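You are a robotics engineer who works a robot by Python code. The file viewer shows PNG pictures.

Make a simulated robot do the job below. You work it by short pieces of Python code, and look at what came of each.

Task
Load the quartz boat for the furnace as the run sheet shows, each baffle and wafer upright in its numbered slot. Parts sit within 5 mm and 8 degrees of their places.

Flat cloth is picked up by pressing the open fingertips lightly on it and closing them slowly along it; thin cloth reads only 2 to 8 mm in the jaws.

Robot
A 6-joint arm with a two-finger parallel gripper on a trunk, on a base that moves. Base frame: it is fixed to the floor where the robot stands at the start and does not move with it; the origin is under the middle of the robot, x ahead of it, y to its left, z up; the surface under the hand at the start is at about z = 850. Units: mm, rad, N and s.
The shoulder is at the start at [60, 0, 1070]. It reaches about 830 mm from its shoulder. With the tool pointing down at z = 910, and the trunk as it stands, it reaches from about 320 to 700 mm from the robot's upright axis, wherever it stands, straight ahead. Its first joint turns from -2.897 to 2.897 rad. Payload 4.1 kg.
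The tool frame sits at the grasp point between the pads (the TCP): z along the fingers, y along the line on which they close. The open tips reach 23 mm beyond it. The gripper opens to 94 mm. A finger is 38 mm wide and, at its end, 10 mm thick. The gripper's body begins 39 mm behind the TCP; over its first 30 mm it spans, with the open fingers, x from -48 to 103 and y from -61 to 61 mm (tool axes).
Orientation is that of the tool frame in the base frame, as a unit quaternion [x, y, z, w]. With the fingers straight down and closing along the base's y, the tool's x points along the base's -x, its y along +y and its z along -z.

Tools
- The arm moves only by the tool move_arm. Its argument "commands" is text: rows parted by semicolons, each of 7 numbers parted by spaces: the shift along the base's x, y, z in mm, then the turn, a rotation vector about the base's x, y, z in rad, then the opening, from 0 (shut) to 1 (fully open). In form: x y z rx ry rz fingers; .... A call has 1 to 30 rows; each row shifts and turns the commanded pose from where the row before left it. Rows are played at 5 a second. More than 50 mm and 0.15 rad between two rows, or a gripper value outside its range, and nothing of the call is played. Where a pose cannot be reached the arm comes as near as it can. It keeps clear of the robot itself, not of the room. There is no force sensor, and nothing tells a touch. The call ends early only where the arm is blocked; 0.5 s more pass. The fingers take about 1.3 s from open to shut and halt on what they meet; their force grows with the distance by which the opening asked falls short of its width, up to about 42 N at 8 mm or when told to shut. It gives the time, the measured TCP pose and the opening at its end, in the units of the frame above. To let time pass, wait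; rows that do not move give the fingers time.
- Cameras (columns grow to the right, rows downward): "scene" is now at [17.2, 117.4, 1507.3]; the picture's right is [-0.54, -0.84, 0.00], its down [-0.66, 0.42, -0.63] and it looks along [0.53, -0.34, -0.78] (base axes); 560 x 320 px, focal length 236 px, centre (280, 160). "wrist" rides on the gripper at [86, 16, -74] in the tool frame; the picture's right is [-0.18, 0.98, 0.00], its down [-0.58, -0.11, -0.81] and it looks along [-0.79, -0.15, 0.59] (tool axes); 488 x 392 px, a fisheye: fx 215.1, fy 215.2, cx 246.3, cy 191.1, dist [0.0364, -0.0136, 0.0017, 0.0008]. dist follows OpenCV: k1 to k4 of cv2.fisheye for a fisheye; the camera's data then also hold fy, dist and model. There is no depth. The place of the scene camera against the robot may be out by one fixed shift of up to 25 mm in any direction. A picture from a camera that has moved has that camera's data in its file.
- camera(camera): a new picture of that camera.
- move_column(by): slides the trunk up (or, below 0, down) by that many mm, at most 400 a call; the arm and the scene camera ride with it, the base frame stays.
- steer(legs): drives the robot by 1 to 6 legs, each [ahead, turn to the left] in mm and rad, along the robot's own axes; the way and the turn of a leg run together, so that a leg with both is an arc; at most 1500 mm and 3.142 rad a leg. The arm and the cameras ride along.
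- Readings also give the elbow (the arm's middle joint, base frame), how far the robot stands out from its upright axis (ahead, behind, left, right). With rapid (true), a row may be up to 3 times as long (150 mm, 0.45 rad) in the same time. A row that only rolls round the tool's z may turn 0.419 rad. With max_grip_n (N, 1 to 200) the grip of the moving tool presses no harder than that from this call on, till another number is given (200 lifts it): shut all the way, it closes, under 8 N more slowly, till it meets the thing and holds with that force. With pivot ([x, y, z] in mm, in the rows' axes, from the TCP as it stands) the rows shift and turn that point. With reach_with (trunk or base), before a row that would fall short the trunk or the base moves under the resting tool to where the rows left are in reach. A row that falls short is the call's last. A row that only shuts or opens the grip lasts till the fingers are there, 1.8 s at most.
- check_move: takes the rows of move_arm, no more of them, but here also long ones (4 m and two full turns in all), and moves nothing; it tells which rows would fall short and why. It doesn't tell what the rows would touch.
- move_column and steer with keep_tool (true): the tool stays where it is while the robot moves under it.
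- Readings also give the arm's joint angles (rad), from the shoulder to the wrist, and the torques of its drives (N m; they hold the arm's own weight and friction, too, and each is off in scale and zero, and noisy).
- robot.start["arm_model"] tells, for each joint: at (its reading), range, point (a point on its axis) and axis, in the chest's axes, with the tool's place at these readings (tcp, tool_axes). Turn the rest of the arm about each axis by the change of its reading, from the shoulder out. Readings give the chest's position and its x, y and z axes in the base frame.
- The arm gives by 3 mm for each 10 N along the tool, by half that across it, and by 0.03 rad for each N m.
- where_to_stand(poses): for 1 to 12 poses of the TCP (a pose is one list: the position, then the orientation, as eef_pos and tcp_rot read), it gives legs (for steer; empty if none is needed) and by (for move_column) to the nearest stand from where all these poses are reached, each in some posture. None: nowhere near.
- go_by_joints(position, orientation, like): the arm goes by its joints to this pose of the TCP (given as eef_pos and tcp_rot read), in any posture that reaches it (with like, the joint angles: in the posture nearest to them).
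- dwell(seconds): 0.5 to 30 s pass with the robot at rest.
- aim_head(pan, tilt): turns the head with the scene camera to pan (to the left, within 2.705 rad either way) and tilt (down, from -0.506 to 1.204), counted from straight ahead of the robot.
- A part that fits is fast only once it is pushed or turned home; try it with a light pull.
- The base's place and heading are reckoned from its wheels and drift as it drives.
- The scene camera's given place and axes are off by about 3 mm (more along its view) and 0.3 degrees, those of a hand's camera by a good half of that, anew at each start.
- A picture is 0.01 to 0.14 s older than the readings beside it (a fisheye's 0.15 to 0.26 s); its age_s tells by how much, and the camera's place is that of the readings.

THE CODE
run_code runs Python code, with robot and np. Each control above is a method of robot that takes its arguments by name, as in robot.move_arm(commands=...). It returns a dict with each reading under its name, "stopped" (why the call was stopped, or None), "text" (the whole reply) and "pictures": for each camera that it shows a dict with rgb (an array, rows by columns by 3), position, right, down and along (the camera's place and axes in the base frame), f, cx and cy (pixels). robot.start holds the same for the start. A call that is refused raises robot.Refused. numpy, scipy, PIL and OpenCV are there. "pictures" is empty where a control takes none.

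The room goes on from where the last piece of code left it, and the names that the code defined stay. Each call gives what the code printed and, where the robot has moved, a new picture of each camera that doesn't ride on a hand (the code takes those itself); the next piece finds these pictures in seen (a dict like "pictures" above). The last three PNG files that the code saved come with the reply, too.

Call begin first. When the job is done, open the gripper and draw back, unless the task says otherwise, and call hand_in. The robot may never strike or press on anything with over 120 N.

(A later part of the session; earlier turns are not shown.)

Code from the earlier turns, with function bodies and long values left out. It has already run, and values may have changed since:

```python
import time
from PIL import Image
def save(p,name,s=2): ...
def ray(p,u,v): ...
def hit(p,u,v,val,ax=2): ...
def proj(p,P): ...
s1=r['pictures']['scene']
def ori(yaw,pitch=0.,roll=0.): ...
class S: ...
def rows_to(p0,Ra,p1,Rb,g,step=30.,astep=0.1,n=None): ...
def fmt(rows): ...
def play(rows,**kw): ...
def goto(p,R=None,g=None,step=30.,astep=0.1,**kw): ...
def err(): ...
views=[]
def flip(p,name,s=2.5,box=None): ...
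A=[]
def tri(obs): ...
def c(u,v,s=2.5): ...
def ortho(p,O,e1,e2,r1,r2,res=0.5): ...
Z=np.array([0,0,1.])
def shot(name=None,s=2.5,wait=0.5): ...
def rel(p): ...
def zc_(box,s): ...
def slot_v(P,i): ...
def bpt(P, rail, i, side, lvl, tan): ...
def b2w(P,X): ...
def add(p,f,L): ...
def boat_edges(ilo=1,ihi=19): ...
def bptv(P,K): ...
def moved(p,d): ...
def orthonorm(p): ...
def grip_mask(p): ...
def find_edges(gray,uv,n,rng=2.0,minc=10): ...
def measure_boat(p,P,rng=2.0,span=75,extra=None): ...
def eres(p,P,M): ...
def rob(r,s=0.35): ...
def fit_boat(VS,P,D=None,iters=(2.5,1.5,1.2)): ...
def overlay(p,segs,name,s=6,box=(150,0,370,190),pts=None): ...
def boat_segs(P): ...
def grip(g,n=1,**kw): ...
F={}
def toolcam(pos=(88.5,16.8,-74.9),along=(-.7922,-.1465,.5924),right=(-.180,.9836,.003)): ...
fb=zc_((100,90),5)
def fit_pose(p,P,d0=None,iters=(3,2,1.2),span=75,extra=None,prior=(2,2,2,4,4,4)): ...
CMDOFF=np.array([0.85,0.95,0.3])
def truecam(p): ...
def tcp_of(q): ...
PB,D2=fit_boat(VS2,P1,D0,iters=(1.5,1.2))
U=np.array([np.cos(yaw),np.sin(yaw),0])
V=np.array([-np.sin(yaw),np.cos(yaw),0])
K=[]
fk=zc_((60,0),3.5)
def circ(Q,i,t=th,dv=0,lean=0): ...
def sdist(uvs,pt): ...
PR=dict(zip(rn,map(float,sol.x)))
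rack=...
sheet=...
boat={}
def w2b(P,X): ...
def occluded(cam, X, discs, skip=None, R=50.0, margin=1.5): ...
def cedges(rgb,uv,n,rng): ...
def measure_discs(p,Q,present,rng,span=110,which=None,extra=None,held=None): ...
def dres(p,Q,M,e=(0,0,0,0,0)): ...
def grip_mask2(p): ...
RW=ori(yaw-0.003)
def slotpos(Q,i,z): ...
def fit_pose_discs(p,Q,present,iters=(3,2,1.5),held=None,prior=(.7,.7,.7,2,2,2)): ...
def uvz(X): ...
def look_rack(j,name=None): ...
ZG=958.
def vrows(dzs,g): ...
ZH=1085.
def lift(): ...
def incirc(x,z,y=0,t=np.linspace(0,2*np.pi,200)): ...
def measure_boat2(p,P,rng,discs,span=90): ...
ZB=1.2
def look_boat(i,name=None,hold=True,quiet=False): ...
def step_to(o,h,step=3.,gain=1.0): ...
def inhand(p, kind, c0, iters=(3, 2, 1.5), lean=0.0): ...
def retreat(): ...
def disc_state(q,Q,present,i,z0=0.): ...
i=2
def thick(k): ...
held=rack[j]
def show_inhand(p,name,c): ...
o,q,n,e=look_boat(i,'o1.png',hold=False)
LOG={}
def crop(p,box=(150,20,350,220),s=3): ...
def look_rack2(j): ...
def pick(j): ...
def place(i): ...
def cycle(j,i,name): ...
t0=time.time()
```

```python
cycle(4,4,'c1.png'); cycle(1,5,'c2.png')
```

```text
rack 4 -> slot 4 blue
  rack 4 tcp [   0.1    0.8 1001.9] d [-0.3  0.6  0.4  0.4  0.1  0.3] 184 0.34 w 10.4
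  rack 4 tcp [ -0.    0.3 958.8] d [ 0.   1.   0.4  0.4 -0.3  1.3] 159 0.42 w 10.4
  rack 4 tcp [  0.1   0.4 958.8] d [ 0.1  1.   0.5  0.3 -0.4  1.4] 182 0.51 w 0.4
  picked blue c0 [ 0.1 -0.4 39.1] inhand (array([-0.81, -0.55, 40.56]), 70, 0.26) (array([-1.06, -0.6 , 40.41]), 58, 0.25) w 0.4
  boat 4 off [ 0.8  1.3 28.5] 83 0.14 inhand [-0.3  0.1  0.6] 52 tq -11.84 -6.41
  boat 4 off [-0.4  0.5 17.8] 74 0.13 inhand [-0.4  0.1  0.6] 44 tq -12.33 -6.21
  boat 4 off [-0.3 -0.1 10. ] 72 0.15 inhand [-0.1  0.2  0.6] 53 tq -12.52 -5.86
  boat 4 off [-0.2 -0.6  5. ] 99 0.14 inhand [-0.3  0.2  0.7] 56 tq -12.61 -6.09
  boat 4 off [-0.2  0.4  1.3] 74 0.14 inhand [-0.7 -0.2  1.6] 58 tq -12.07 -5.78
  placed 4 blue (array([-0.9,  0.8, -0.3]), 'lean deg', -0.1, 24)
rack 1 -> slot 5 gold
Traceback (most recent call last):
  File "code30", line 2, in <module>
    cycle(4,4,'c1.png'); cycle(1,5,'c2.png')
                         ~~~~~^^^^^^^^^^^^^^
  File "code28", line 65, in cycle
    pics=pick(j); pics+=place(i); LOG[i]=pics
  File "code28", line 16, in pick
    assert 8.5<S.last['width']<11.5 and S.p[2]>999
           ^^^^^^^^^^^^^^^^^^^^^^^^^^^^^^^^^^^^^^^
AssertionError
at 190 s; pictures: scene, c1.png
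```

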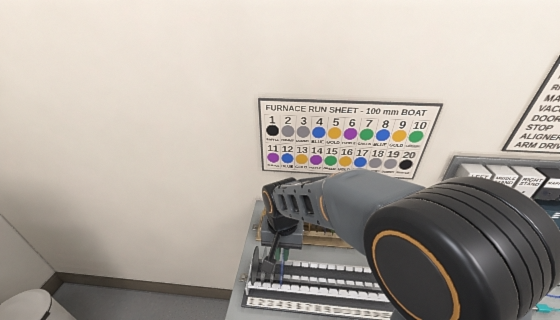

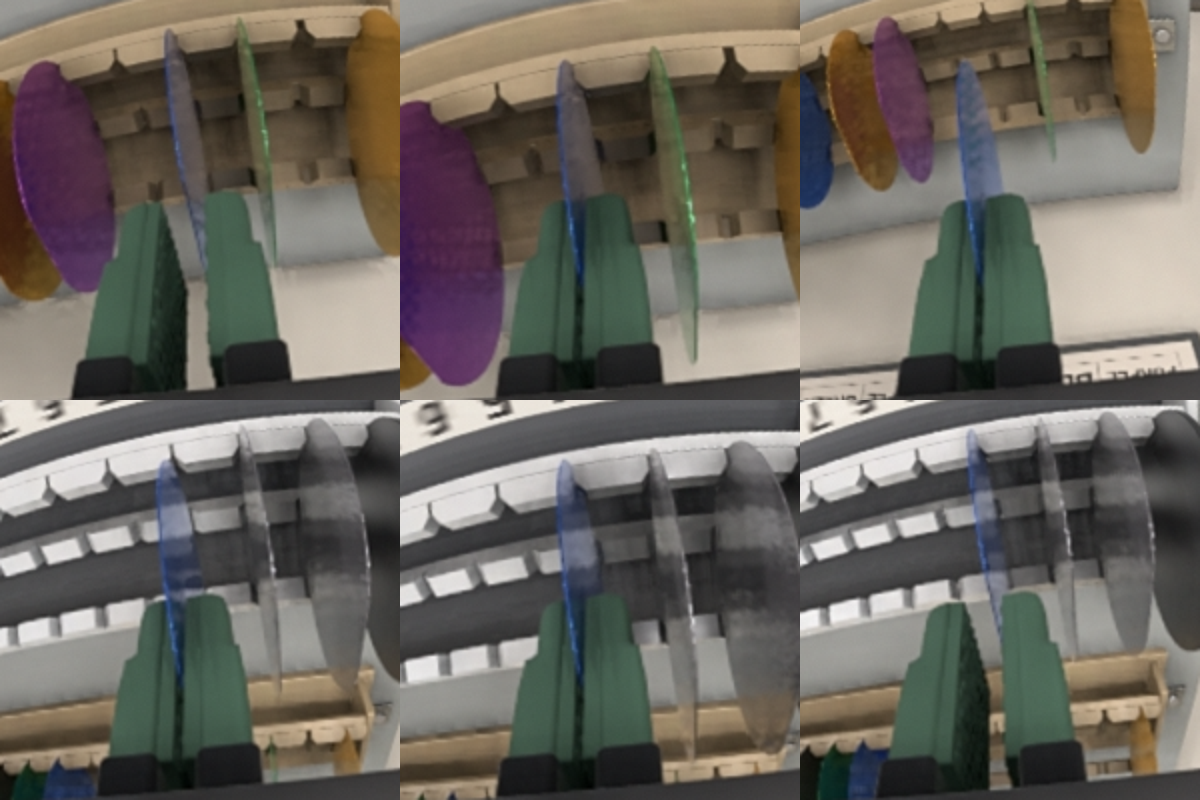

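```python
print(S.last['text']); print(S.p,S.g,[p['width'] for p in views[-10:]])
```

```text
time: 189.9
eef_pos: [412.1, 171.1, 1006.5]
tcp_rot: [0.054, 0.999, 0.002, -0.001]
width: 8.3
joint angles: [-0.45, 0.23, 0.0, 2.019, 0.005, 0.894, 0.555]
joint torques: [0.1, -11.18, -0.31, -6.37, 0.13, -0.08, -0.01]
elbow: [155.6, 44.6, 1366.8]
trunk travel left (down, up): [-500.0, 90.0]
robot x, y, heading: [3.5, 0.6, 0.008]
stands out: [467.0, 255.0, 276.0, 268.0]
chest position: [1.2, 0.3, 1070.7]
chest axes: [[1.0, 0.0, 0.0], [0.0, 1.0, -0.0001], [0.0, 0.0001, 1.0]]
head pan, tilt: [-0.002, 0.599]
[ 411.87  168.88 1003.83] 0.1 [10.4, 10.4, 0.4, 0.4, 0.4, 0.4, 0.4, 0.4, 0.4, 8.3]
at 190 s; pictures: none, as the robot has not moved
```

```python
_cycle=cycle
def cycle(j,i,name):
    if not 8.8<S.last['width']<11.4:
        assert S.held is None and S.p[2]>999
        goto(S.p*[1,1,0]+Z*1025)
        for k in range(3):
            grip(0.2); grip(0.10); S.last=robot.dwell(seconds=0.5); print('  reopened',S.last['width'])
            if 8.8<S.last['width']<11.4: break
    _cycle(j,i,name)
cycle(1,5,'c1.png'); cycle(6,6,'c2.png')
```

```text
reopened 9.8
rack 1 -> slot 5 gold
  rack 1 tcp [  -1.     1.7 1002.7] d [-0.4  1.4  0.4  1.   0.3  0.4] 61 0.46 w 9.8
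  rack 1 tcp [  0.8  -0.6 958.2] d [ 0.1  0.6 -0.1  0.6 -0.   0.1] 34 0.26 w 9.8
  rack 1 tcp [  0.4   0.2 958.5] d [-0.2  1.2  0.3  0.9  0.1 -0.2] 43 0.43 w 9.8
  rack 1 tcp [  0.5   0.1 958.4] d [-0.3  0.8  0.3  0.4  0.1  1.9] 63 0.36 w 0.1
  picked gold c0 [ 0.5 -0.4 38.6] inhand (array([-0.72, -0.63, 40.46]), 71, 0.24) (array([-0.1 , -0.3 , 38.79]), 49, 0.12) w 0.1
  boat 5 off [ 0.2  1.7 30. ] 83 0.13 inhand [-0.3  0.2  0.2] 59 tq -11.66 -6.32
  boat 5 off [-1.1  0.6 18. ] 74 0.14 inhand [-0.2  0.2  0.2] 57 tq -11.87 -6.25
  boat 5 off [0.2 0.9 9.7] 75 0.14 inhand [0.2 0.3 0.5] 58 tq -12.29 -5.89
  boat 5 off [0.3 0.  9.8] 70 0.13 inhand [0.  0.2 1. ] 55 tq -11.81 -5.87
  boat 5 off [-0.5 -0.7  4.9] 94 0.14 inhand [-0.5  0.   0.8] 60 tq -11.88 -5.81
  boat 5 off [ 0.8 -0.3  1.8] 73 0.14 inhand [-0.4  0.1  0.8] 64 tq -11.8 -5.98
  placed 5 gold (array([-1.2, -0. , -0.2]), 'lean deg', -1.2, 25)
rack 6 -> slot 6 purple
  rack 6 tcp [  -0.8    2.  1002.9] d [-0.3  0.7  0.1  1.3  0.3  0.6] 146 0.39 w 10.1
  rack 6 tcp [  0.8  -0.2 959.2] d [-0.1  1.6  0.8  2.  -0.5  1.3] 127 0.29 w 10.1
  rack 6 tcp [  0.8  -0.2 959.2] d [-0.2  1.5  0.9  2.1 -0.5  2.1] 126 0.36 w 0.0
  picked purple c0 [ 0.8 -0.4 39.5] inhand (array([-0.44, -0.41, 41.28]), 71, 0.25) (array([-0.23, -0.37, 40.67]), 57, 0.25) w 0.0
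  boat 6 off [-1.3  2.5 30.8] 78 0.13 inhand [-0.4  0.3  0.6] 49 tq -11.08 -6.17
  boat 6 off [ 1.3  0.7 17.5] 72 0.12 inhand [ 0.1  0.5 -0. ] 51 tq -11.59 -6.07
  boat 6 off [ 0.   0.8 10. ] 72 0.13 inhand [0.3 0.6 0. ] 55 tq -11.77 -5.85
  boat 6 off [ 0.1 -0.1 10. ] 69 0.15 inhand [0.2 0.5 0.6] 51 tq -11.17 -5.93
  boat 6 off [0.3 0.  4.5] 73 0.14 inhand [-0.4  0.2  0.8] 57 tq -11.51 -6.02
  boat 6 off [ 0.3 -0.6  0.9] 94 0.12 inhand [-0.6  0.2  0.9] 57 tq -11.59 -5.81
  placed 6 purple (array([-1. ,  0.2, -0.2]), 'lean deg', -0.6, 23)
at 249 s; pictures: scene, c1.png, c2.png
```

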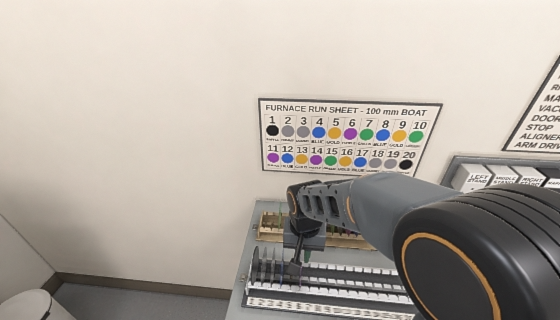

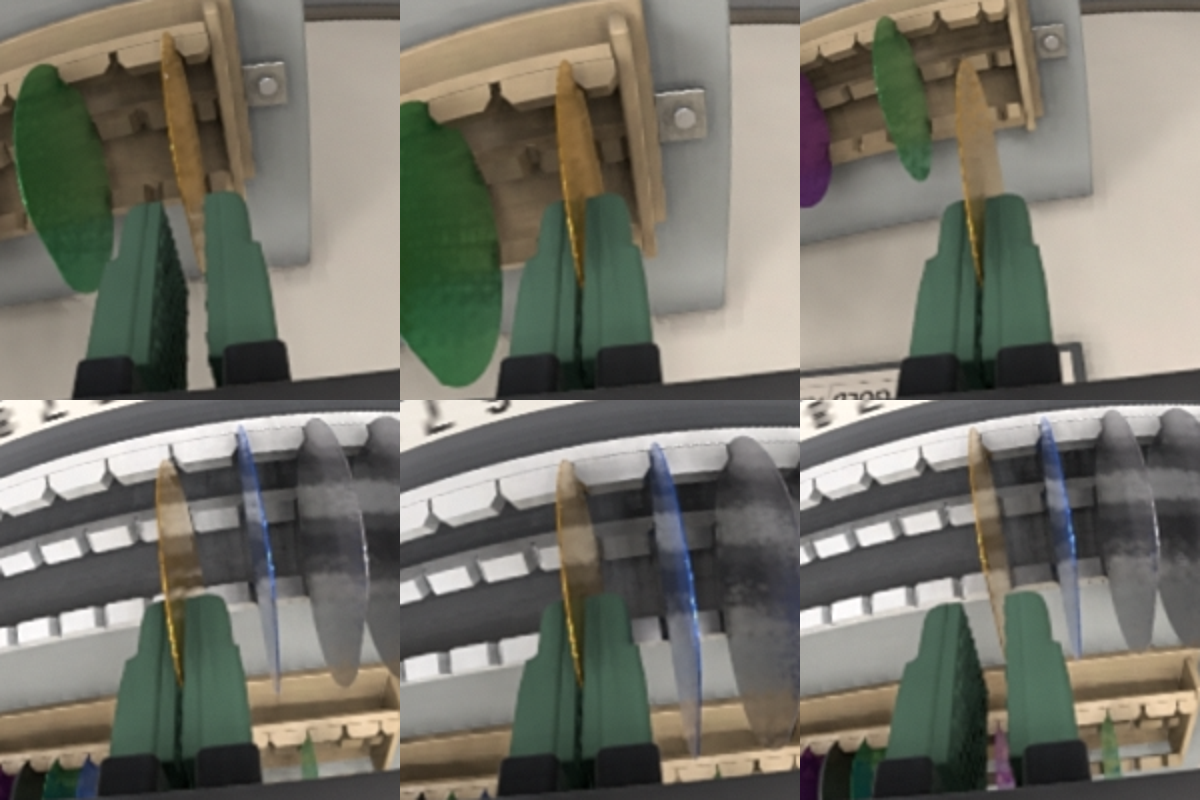

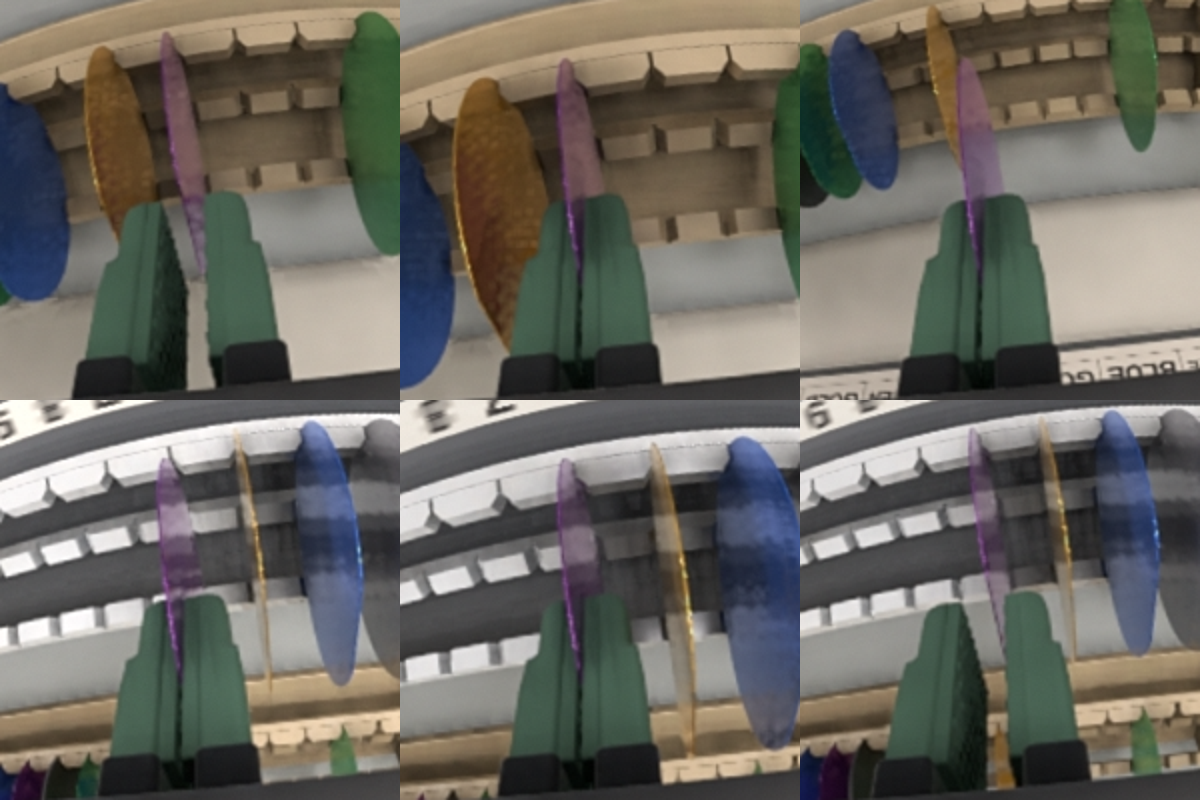

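```python
E=np.array([p['tcp']-p['cmd'] for p in views[-60:] if 'cmd' in p]); print(E.reshape(-1,10,3).mean(1))
_cycle2=cycle
def cycle(j,i,name):
    global CMDOFF
    CMDOFF=np.mean([p['tcp']-p['cmd'] for p in views[-11:]],0); print('CMDOFF',CMDOFF)
    _cycle2(j,i,name)
cycle(3,7,'c1.png'); cycle(9,8,'c2.png')
```

```text
[[ 0.57  2.14 -0.77]
 [ 0.6   1.55 -0.5 ]
 [ 0.92  1.38  0.63]
 [ 0.8   2.46  1.31]
 [ 0.9   2.52  2.42]
 [ 1.25  3.09  3.05]]
CMDOFF [1.18 3.19 2.94]
rack 3 -> slot 7 green
  rack 3 tcp [   1.    -0.5 1001.9] d [ 0.2  0.2  0.   0.5 -0.3 -0.1] 23 0.31 w 9.9
  rack 3 tcp [ -0.1  -0.4 957.4] d [-0.4 -0.  -0.1 -0.   0.4 -0. ] 13 0.26 w 9.9
  rack 3 tcp [ -0.   -0.4 957.5] d [-0.3 -0.1 -0.1 -0.1  0.4 -0.1] 14 0.14 w 9.9
  rack 3 tcp [ -0.    0.7 957.4] d [-0.1  0.6 -0.1  0.5  0.2  0.2] 13 0.4 w 9.9
  rack 3 tcp [ -0.5  -0.1 957.8] d [-0.2 -0.8  0.1 -0.5  0.1 -0.3] 13 0.22 w 0.3
  picked green c0 [-0.5 -0.4 38. ] inhand (array([-1.38, -0.6 , 39.12]), 46, 0.44) (array([-1.5 , -0.75, 39.76]), 51, 0.28) w 0.3
  boat 7 off [ 0.6 -0.7 28.7] 100 0.14 inhand [-0.6 -0.1  0.9] 48 tq -11.05 -5.81
  boat 7 off [ 0.7  0.7 17.4] 69 0.14 inhand [-0.3  0.   0.7] 44 tq -10.99 -5.67
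  boat 7 off [-0.2 -0.   9.8] 63 0.15 inhand [0.  0.1 0.6] 49 tq -11.1 -6.05
  boat 7 off [-0.   0.1  4.8] 68 0.17 inhand [-0.4 -0.1  1.1] 56 tq -11.01 -5.81
  boat 7 off [0.1 0.3 1.1] 64 0.15 inhand [-0.6 -0.2  1.2] 50 tq -11.24 -5.99
  placed 7 green (array([-1. ,  0.8, -0.3]), 'lean deg', -0.1, 28)
CMDOFF [1.49 3.06 2.21]
rack 9 -> slot 8 blue
  rack 9 tcp [   0.1    0.7 1002. ] d [-0.4  0.3 -0.1  0.5  0.6  0.5] 168 0.33 w 10.2
  rack 9 tcp [ -0.6  -0.6 958.4] d [-0.3  0.2 -0.  -0.4  0.4 -0.2] 137 0.35 w 10.2
  rack 9 tcp [ -0.6  -0.6 958.5] d [-0.3  0.1  0.  -0.6  0.4 -0.4] 139 0.34 w 10.2
  rack 9 tcp [ -0.7   0.5 958.5] d [-0.2  0.1 -0.2 -0.7  0.4 -0.7] 139 0.34 w 10.2
  rack 9 tcp [ -0.7   0.6 958.4] d [-0.2  0.2 -0.2 -0.9  0.4 -0.7] 147 0.42 w 0.1
  picked blue c0 [-0.7 -0.4 38.6] inhand (array([-1.73, -0.67, 40.71]), 65, 0.35) (array([-1.58, -0.58, 39.48]), 48, 0.13) w 0.1
  boat 8 off [ 1.  -0.2 28.5] 72 0.12 inhand [-0.5 -0.1  1.2] 53 tq -10.24 -6.29
  boat 8 off [ 0.1  0.9 17.8] 74 0.15 inhand [0.4 0.3 0.1] 55 tq -10.74 -5.49
  boat 8 off [-0.9  1.  10.6] 65 0.14 inhand [0.1 0.2 0.9] 53 tq -10.55 -5.83
  boat 8 off [0.2 0.3 9.5] 66 0.15 inhand [0.5 0.3 0.6] 57 tq -10.45 -6.22
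  boat 8 off [0.2 0.4 4.2] 69 0.18 inhand [-0.4 -0.1  1.6] 61 tq -10.82 -5.82
  boat 8 off [0.2 0.4 1.9] 67 0.15 inhand [-0.5 -0.2  1.7] 55 tq -10.69 -5.23
  placed 8 blue (array([-0.9,  0.9, -0.3]), 'lean deg', -0.3, 25)
at 307 s; pictures: scene, c1.png, c2.png
```

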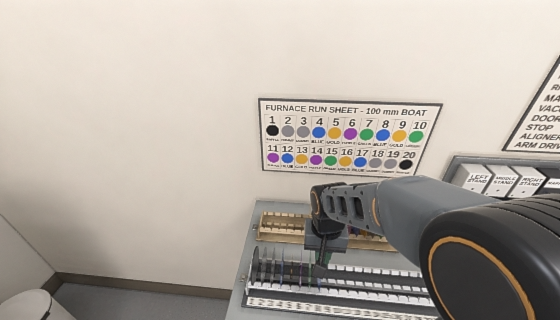

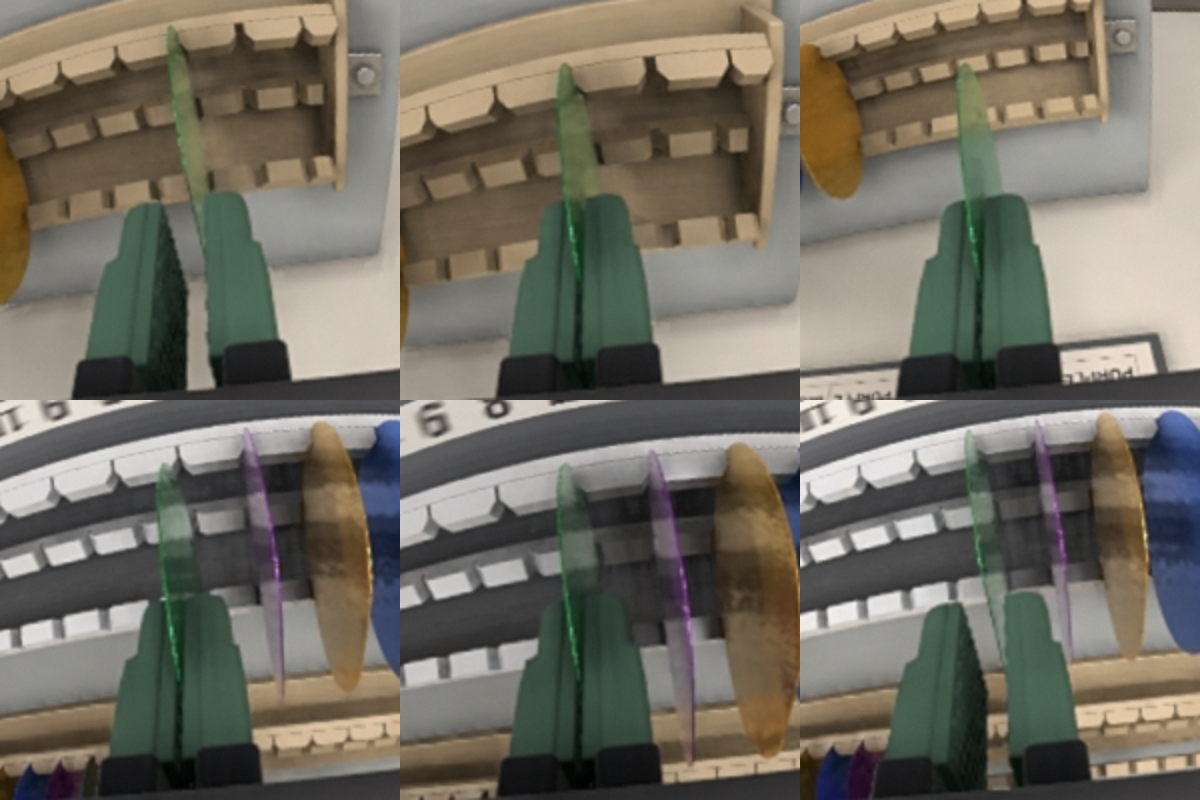

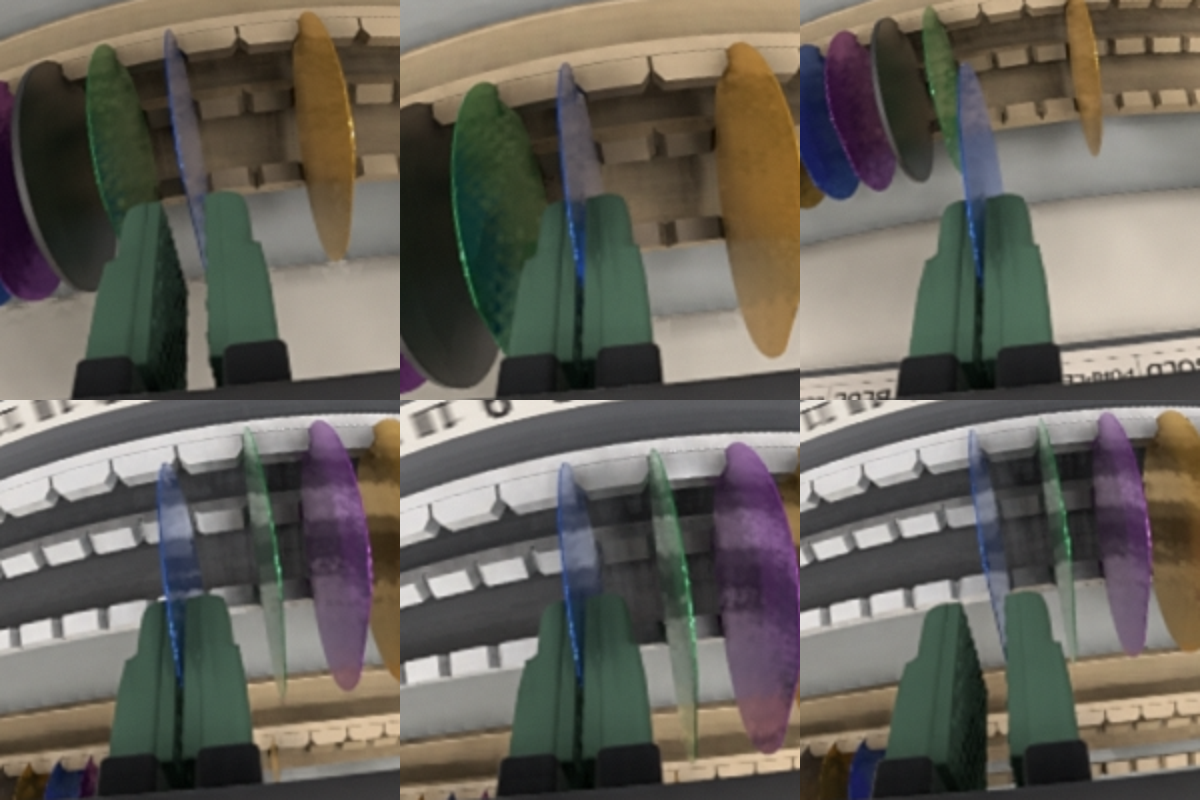

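```python
cycle(7,9,'c1.png'); cycle(10,10,'c2.png'); cycle(12,11,'c3.png')
```

```text
CMDOFF [1.31 4.12 2.78]
rack 7 -> slot 9 gold
  rack 7 tcp [   1.3    0.1 1001.1] d [ 0.3  0.3 -0.5  1.  -0.1  1.4] 78 0.28 w 10.4
  rack 7 tcp [ -0.2  -0.2 957.6] d [ 0.4 -0.2 -0.5  0.3 -0.   2.5] 57 0.38 w 10.4
  rack 7 tcp [ -0.3   0.  957.6] d [ 0.3 -0.1 -0.5  0.2 -0.   2.6] 56 0.36 w 0.2
  picked gold c0 [-0.3 -0.4 37.8] inhand (array([-1.4 , -0.41, 39.88]), 69, 0.25) (array([-1.52, -0.41, 39.03]), 56, 0.19) w 0.2
  boat 9 off [ 1.1 -1.  29.3] 98 0.15 inhand [-0.7  0.   1. ] 53 tq -9.97 -6.37
  boat 9 off [ 0.1  0.3 17.8] 69 0.13 inhand [-0.3  0.2  1.2] 50 tq -10.49 -6.11
  boat 9 off [0.2 0.5 9.4] 68 0.14 inhand [0.5 0.5 0.6] 54 tq -10.5 -5.99
  boat 9 off [0.5 0.3 4.7] 65 0.1 inhand [-0.2  0.2  1.3] 60 tq -10.45 -5.57
  boat 9 off [-0.6  0.4  2.4] 68 0.16 inhand [-0.8 -0.1  2.1] 58 tq -10.3 -5.88
  boat 9 off [-0.3  0.4  1.6] 65 0.14 inhand [-0.7 -0.1  1.9] 62 tq -10.26 -4.93
  placed 9 gold (array([-0.9,  0.9, -0.4]), 'lean deg', -0.3, 25)
CMDOFF [1.96 4.66 2.69]
  reopened 9.1
rack 10 -> slot 10 green
  rack 10 tcp [  -0.3    0.1 1001.2] d [-0.4  0.3  0.1  0.2  0.5  0.2] 124 0.27 w 9.1
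  rack 10 tcp [ -0.4  -0.8 957.3] d [-0.2  0.1 -1.2  0.7  0.9  0.5] 88 0.42 w 9.1
  rack 10 tcp [  0.3   0.6 957.3] d [ 0.  -0.2 -1.   0.2  0.6  1. ] 91 0.48 w 9.1
  rack 10 tcp [  0.1   1.  957.9] d [-0.2  0.2 -0.3  0.1  0.4  1.6] 94 0.43 w 0.1
  picked green c0 [ 0.1 -0.4 38.1] inhand (array([-0.95, -0.77, 40.13]), 61, 0.34) (array([-0.86, -0.71, 38.83]), 41, 0.15) w 0.1
  boat 10 off [-0.8 -0.  27.5] 72 0.15 inhand [-0.5 -0.1  1.1] 48 tq -9.81 -6.01
  boat 10 off [ 0.4  0.5 19. ] 70 0.15 inhand [-0.5 -0.1  1.4] 45 tq -9.72 -5.89
  boat 10 off [ 1.3 -0.4  9.8] 93 0.15 inhand [-0.7 -0.2  1.5] 49 tq -10.29 -5.91
  boat 10 off [ 0.3 -0.4  4.5] 89 0.11 inhand [-0.   0.1  0.9] 55 tq -10.49 -5.5
  boat 10 off [ 0.4 -0.3  2. ] 91 0.13 inhand [-0.5 -0.2  1.7] 60 tq -10.27 -5.61
  placed 10 green (array([-1. ,  0.3, -0.3]), 'lean deg', -0.2, 26)
CMDOFF [2.07 5.05 2.2 ]
rack 12 -> slot 11 purple
  rack 12 tcp [  -0.7    0.2 1002.6] d [-0.6  1.   0.   0.4  0.9  0.7] 157 0.25 w 10.0
  rack 12 tcp [  0.   -0.1 957.7] d [ 0.1  0.4  0.2 -0.3 -0.1  1.2] 114 0.26 w 10.0
  rack 12 tcp [  0.2  -0.  957.9] d [ 0.1  0.3  0.4  0.  -0.3  1.6] 145 0.25 w 0.0
  picked purple c0 [ 0.2 -0.4 38.1] inhand (array([-1.02, -0.52, 40.24]), 71, 0.36) (array([-0.69, -0.58, 38.87]), 35, 0.12) w 0.0
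  boat 11 off [ 0.1  0.3 29.3] 70 0.11 inhand [-0.6 -0.   1.1] 53 tq -9.75 -6.24
  boat 11 off [ 0.3  0.  17.1] 65 0.14 inhand [-0.5  0.1  1.1] 47 tq -9.61 -5.83
  boat 11 off [ 0.3 -0.1 10. ] 65 0.15 inhand [0.4 0.4 0.6] 48 tq -10.23 -5.98
  boat 11 off [ 0.5 -0.4  5.1] 90 0.12 inhand [-0.1  0.3  0.4] 53 tq -10.01 -5.96
  boat 11 off [ 0.4 -0.2  1.2] 67 0.14 inhand [-0.6  0.   1.2] 62 tq -10.42 -5.56
  placed 11 purple (array([-1. ,  0.4, -0.3]), 'lean deg', -0.3, 25)
at 391 s; pictures: scene, c1.png, c2.png, c3.png
```

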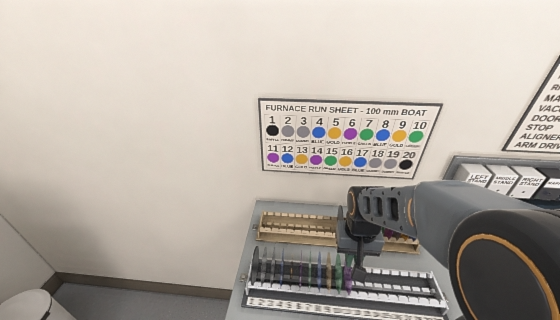

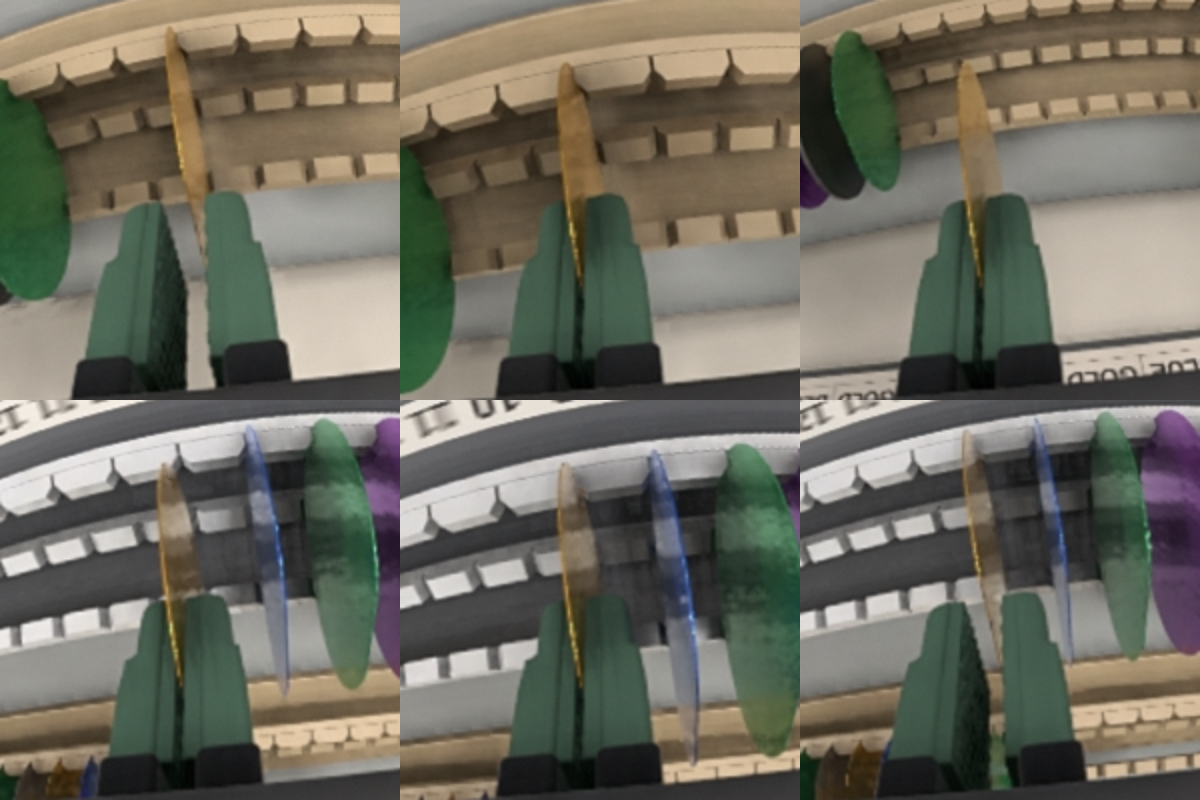

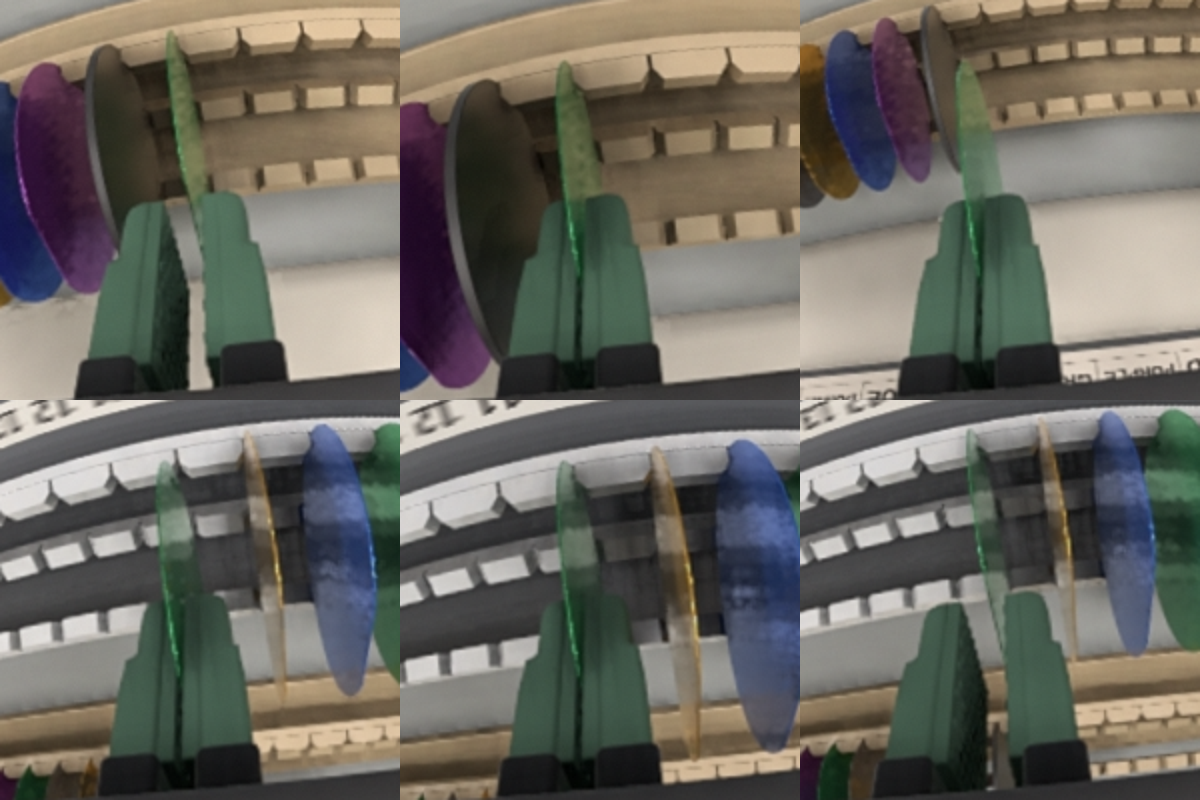

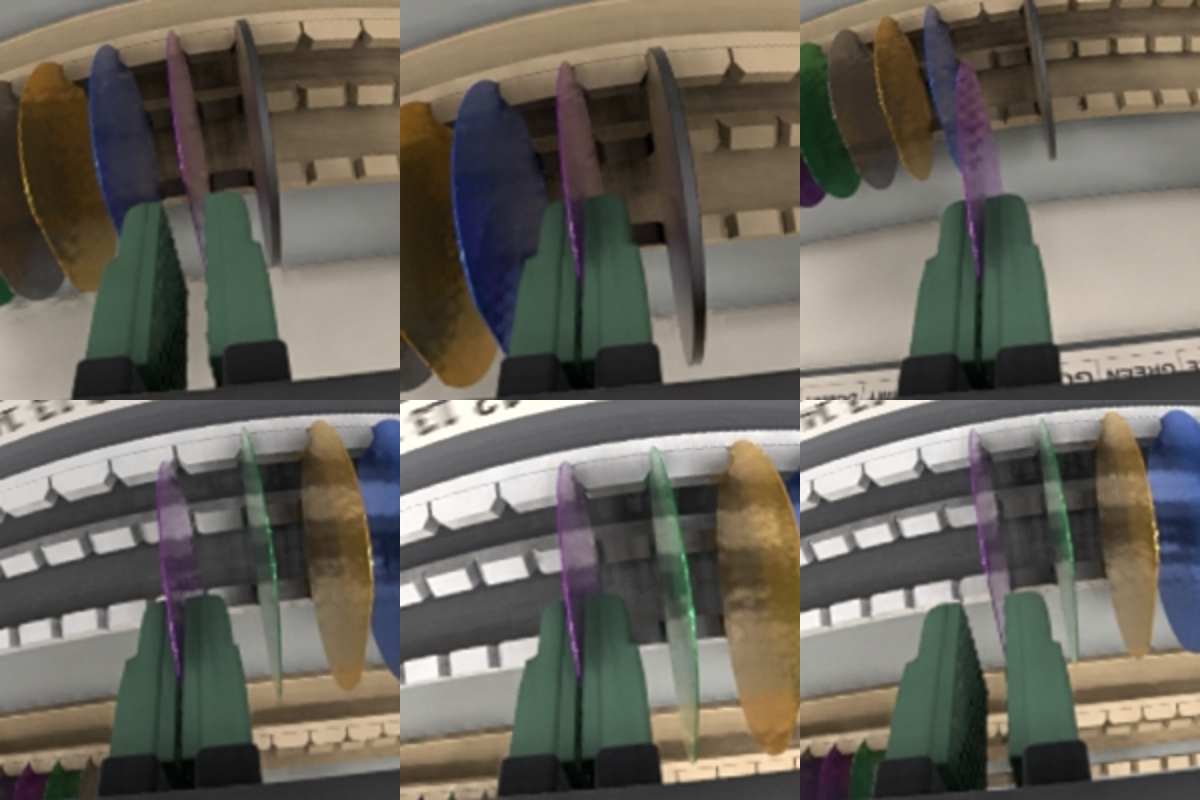

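```python
print(err(),S.last['robot x, y, heading'],S.last['chest position'])
cycle(13,12,'c1.png'); cycle(14,13,'c2.png'); cycle(17,14,'c3.png')
print(err())
```

```text
(array([2.78, 4.09, 1.52]), array([ 2.  , -0.11,  2.93]), 9.9) [3.5, 0.6, 0.008] [1.2, 0.2, 1070.7]
CMDOFF [2.15 5.44 2.21]
rack 13 -> slot 12 blue
  rack 13 tcp [   0.5   -0.4 1001.3] d [ 0.2  0.4 -0.6 -0.1  0.2  0.2] 170 0.24 w 9.9
  rack 13 tcp [ -0.2  -0.1 958.9] d [-0.6 -0.3 -0.3 -0.1  0.7  0.8] 152 0.22 w 9.9
  rack 13 tcp [ -0.2  -0.  959. ] d [-0.6 -0.3 -0.3 -0.2  0.7  1.4] 160 0.24 w 0.1
  picked blue c0 [-0.2 -0.4 39.2] inhand (array([-1.23, -0.47, 40.92]), 65, 0.36) (array([-1.2 , -0.63, 41.24]), 52, 0.33) w 0.1
  boat 12 off [ 1.4 -0.8 27.5] 95 0.12 inhand [-0.6 -0.   1.1] 52 tq -9.71 -6.12
  boat 12 off [ 0.2  0.6 18.3] 67 0.16 inhand [-0.   0.2  0.7] 50 tq -9.53 -5.86
  boat 12 off [ 0.5  0.6 10. ] 62 0.11 inhand [0.4 0.4 0.8] 51 tq -10.1 -5.72
  boat 12 off [-0.6 -0.2 10.5] 63 0.13 inhand [-0.2  0.1  1.3] 50 tq -9.35 -5.82
  boat 12 off [-0.2 -0.2  3.6] 62 0.13 inhand [-0.4  0.   1.3] 59 tq -9.93 -5.68
  boat 12 off [-0.2 -0.2  2.2] 63 0.1 inhand [-0.6 -0.1  1.4] 59 tq -9.89 -5.78
  placed 12 blue (array([-0.7,  1. , -0.3]), 'lean deg', 0.3, 25)
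CMDOFF [3.37 5.82 2.43]
rack 14 -> slot 13 gold
  rack 14 tcp [   0.2   -0.  1002.2] d [-0.2 -0.3  0.7 -0.2 -0.3  0.9] 174 0.27 w 10.0
  rack 14 tcp [ -0.3  -0.3 956.9] d [-0.1 -0.7 -0.3  0.6  0.2  1.3] 136 0.23 w 10.0
  rack 14 tcp [ -0.2  -0.1 956.7] d [ 0.  -0.4 -0.3  0.2  0.2  0.8] 138 0.22 w 0.2
  picked gold c0 [-0.2 -0.4 36.9] inhand (array([-1.1 , -0.43, 38.68]), 66, 0.26) (array([-1.11, -0.55, 38.91]), 59, 0.24) w 0.2
  boat 13 off [ 0.2  0.7 29.7] 73 0.14 inhand [-0.5 -0.1  1.3] 53 tq -9.7 -6.1
  boat 13 off [-0.5  0.3 19.4] 65 0.13 inhand [0.1 0.2 0.6] 48 tq -9.86 -6.0
  boat 13 off [ 0.6 -0.8  9.4] 80 0.12 inhand [-0.3  0.1  1. ] 43 tq -9.9 -5.61
  boat 13 off [ 0.5 -0.8  9.4] 80 0.12 inhand [0.3 0.4 0.3] 45 tq -9.75 -5.8
  boat 13 off [ 0.4  0.3 10.6] 59 0.14 inhand [1.  0.7 0. ] 52 tq -9.89 -5.71
  boat 13 off [-0.   0.3  5.1] 59 0.13 inhand [-0.1  0.2  0.5] 49 tq -9.77 -5.56
  boat 13 off [-0.5  0.2  1.7] 60 0.12 inhand [-0.4  0.   1.1] 49 tq -9.56 -4.53
  placed 13 gold (array([-0.6,  1.2, -0.4]), 'lean deg', -0.3, 22)
CMDOFF [3.4  6.48 3.  ]
rack 17 -> slot 14 purple
  rack 17 tcp [  -0.3   -1.1 1002.2] d [-1.1  0.1  0.7 -1.1  1.   0.4] 212 0.26 w 10.1
  rack 17 tcp [ -0.8   0.7 958.7] d [-0.7  0.   0.2 -0.6  0.6  0.5] 175 0.26 w 10.1
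  rack 17 tcp [ -0.8   0.6 958.8] d [-0.7 -0.1  0.3 -0.5  0.5  0.9] 200 0.36 w 0.1
  picked purple c0 [-0.8 -0.4 39. ] inhand (array([-2.07, -0.73, 41.3 ]), 71, 0.37) (array([-1.52, -0.56, 39.01]), 39, 0.12) w 0.1
  boat 14 off [ 0.1  1.3 27.5] 72 0.16 inhand [-0.3  0.   0.9] 55 tq -9.06 -6.01
  boat 14 off [ 0.9 -0.2 19.7] 64 0.1 inhand [-0.5 -0.1  1.2] 52 tq -10.04 -5.91
  boat 14 off [ 0.3 -1.3  9.2] 81 0.12 inhand [-0.6  0.   1.2] 50 tq -10.12 -5.62
  boat 14 off [-0.9 -0.5  9.4] 79 0.09 inhand [-0.2  0.1  0.8] 47 tq -9.39 -6.03
  boat 14 off [ 0.3 -0.3  5.2] 82 0.13 inhand [0.2 0.3 0.2] 54 tq -9.77 -5.69
  boat 14 off [ 0.3 -0.3  1.8] 83 0.13 inhand [-0.4  0.   1.3] 57 tq -10.37 -5.66
  placed 14 purple (array([-1.1,  0.6, -0.3]), 'lean deg', -0.5, 25)
(array([2.9, 6.8, 2.8]), array([-0.  ,  0.  ,  4.92]), 10.1)
at 476 s; pictures: scene, c1.png, c2.png, c3.png
```

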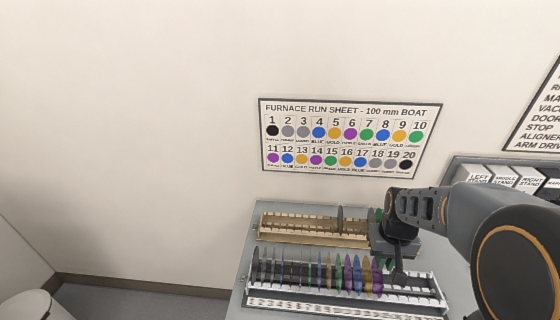

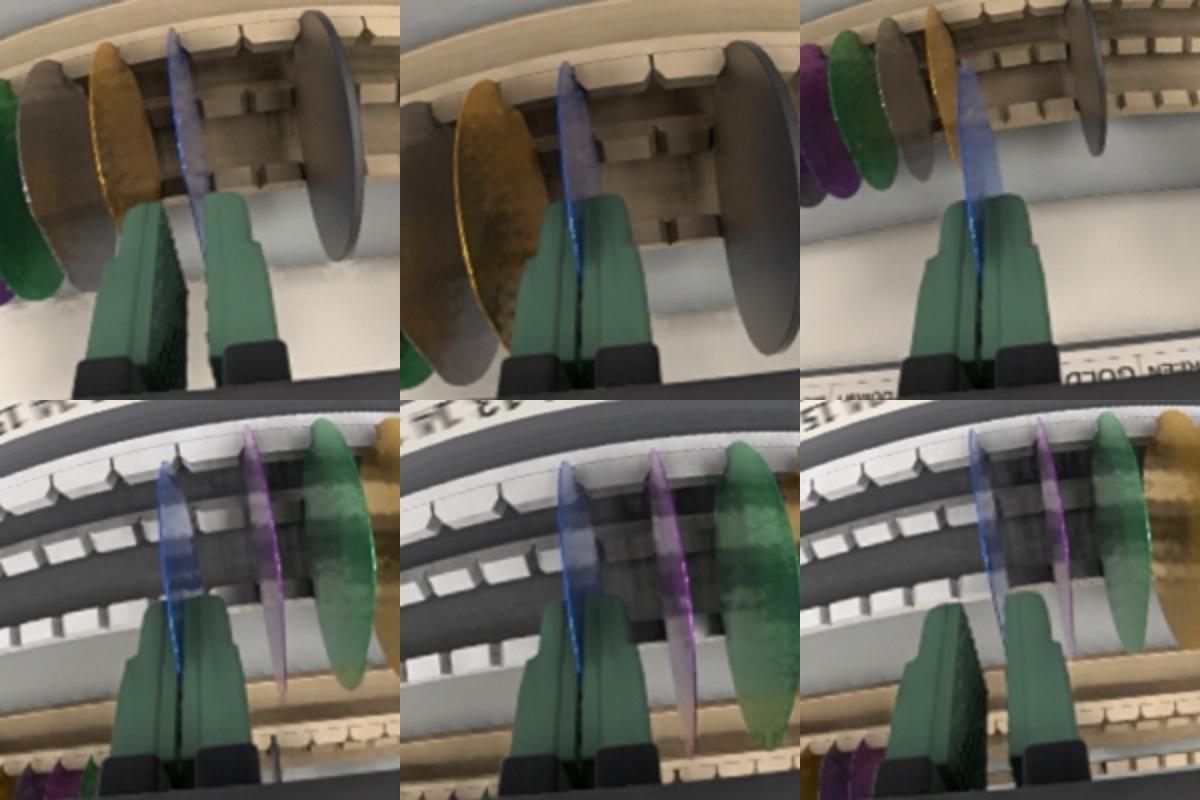

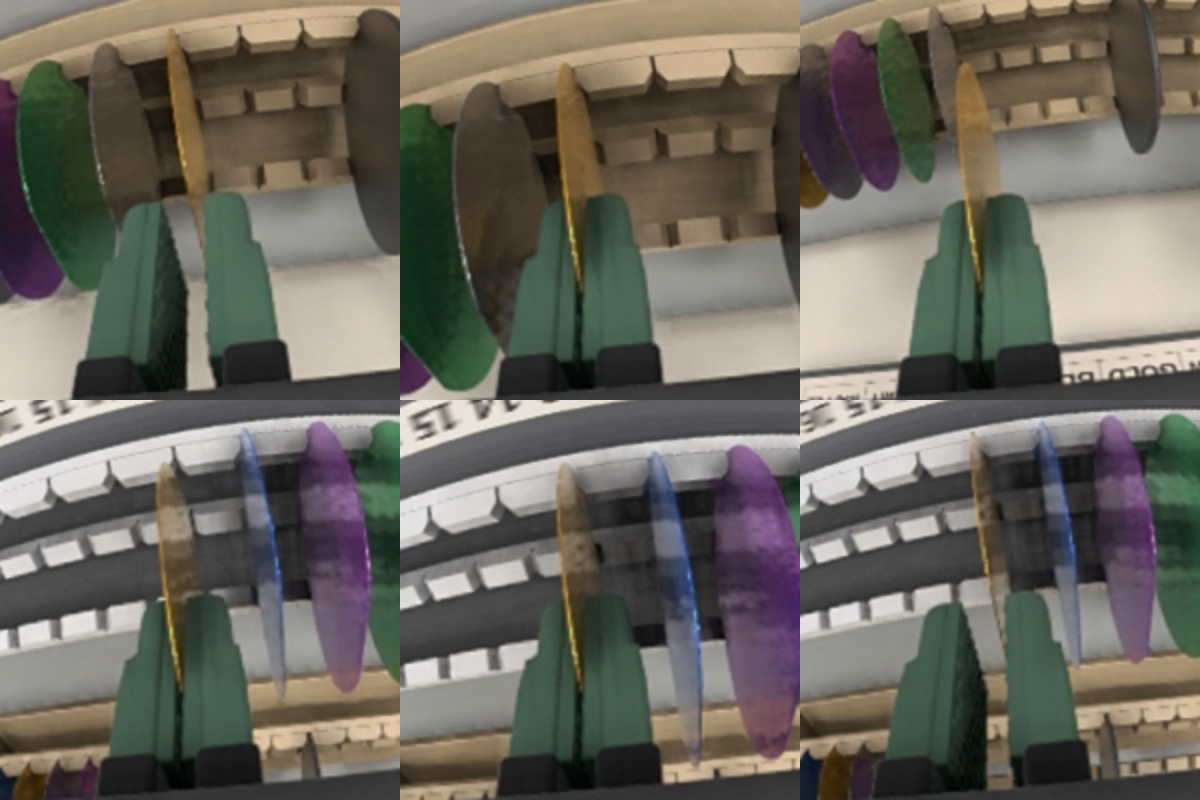

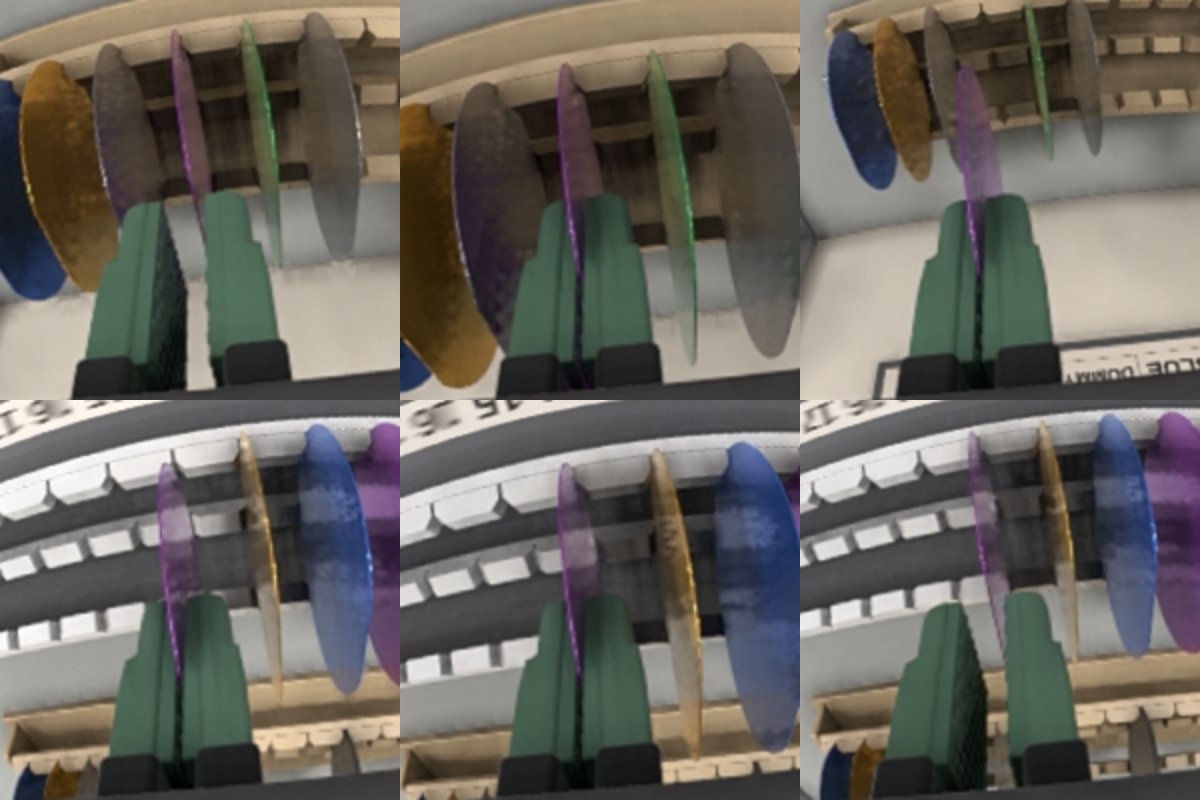

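```python
print('plate corner',tri([(K[0],*fk(452,492)),(F[0.9],*fb(700,507))]))
print('box corner',tri([(K[0],*fk(345,520)),(F[0.9],*fb(565,533))]))
print('stand top-left',tri([(s1,*c(1362,466,3)),(A[4],*c(180,764))]))
print(slotpos(PR,20,958))
cycle(16,15,'c1.png')
```

```text
plate corner (array([ 612.32, -377.05,  851.42]), [array([-0.6,  0.7]), array([ 0.5, -0.5])])
box corner (array([ 603.78, -427.44,  859.64]), [array([-0.2,  0.3]), array([ 0.2, -0.2])])
stand top-left (array([ 693.52, -408.81, 1109.71]), [array([1.2, 1.7]), array([1.4, 1.6])])
[ 553.83 -246.37  958.  ]
CMDOFF [3.32 7.19 3.37]
rack 16 -> slot 15 green
  rack 16 tcp [   0.5   -1.3 1001.4] d [-0.  -0.2 -0.2 -0.1  0.2  0.8] 129 0.37 w 10.1
  rack 16 tcp [  0.6   0.  958.5] d [ 0.5 -0.4 -0.  -0.8 -0.4  2. ] 102 0.37 w 10.1
  rack 16 tcp [  0.7   0.  958.6] d [ 0.6 -0.4  0.1 -0.3 -0.6  1.5] 136 0.31 w 0.0
  picked green c0 [ 0.8 -0.4 38.8] inhand (array([-0.16, -0.3 , 40.04]), 62, 0.24) (array([-0.11, -0.36, 39.77]), 38, 0.15) w 0.0
  boat 15 off [-0.2 -1.  27.6] 94 0.12 inhand [-0.6  0.1  0.8] 52 tq -9.4 -5.98
  boat 15 off [-0.1  0.4 18.5] 63 0.13 inhand [-0.2  0.3  0.4] 45 tq -10.29 -6.31
  boat 15 off [ 1.1 -0.5  9.9] 85 0.12 inhand [-0.6  0.1  1. ] 48 tq -10.34 -5.77
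  boat 15 off [-0.1  0.3  4.8] 61 0.12 inhand [-0.5  0.1  1.1] 57 tq -10.34 -5.77
  boat 15 off [-0.2  0.2  1.4] 59 0.11 inhand [-0.7  0.   1.3] 54 tq -10.45 -5.45
  placed 15 green (array([-0.9,  0.7, -0.2]), 'lean deg', -0.1, 22)
at 502 s; pictures: scene, c1.png
```

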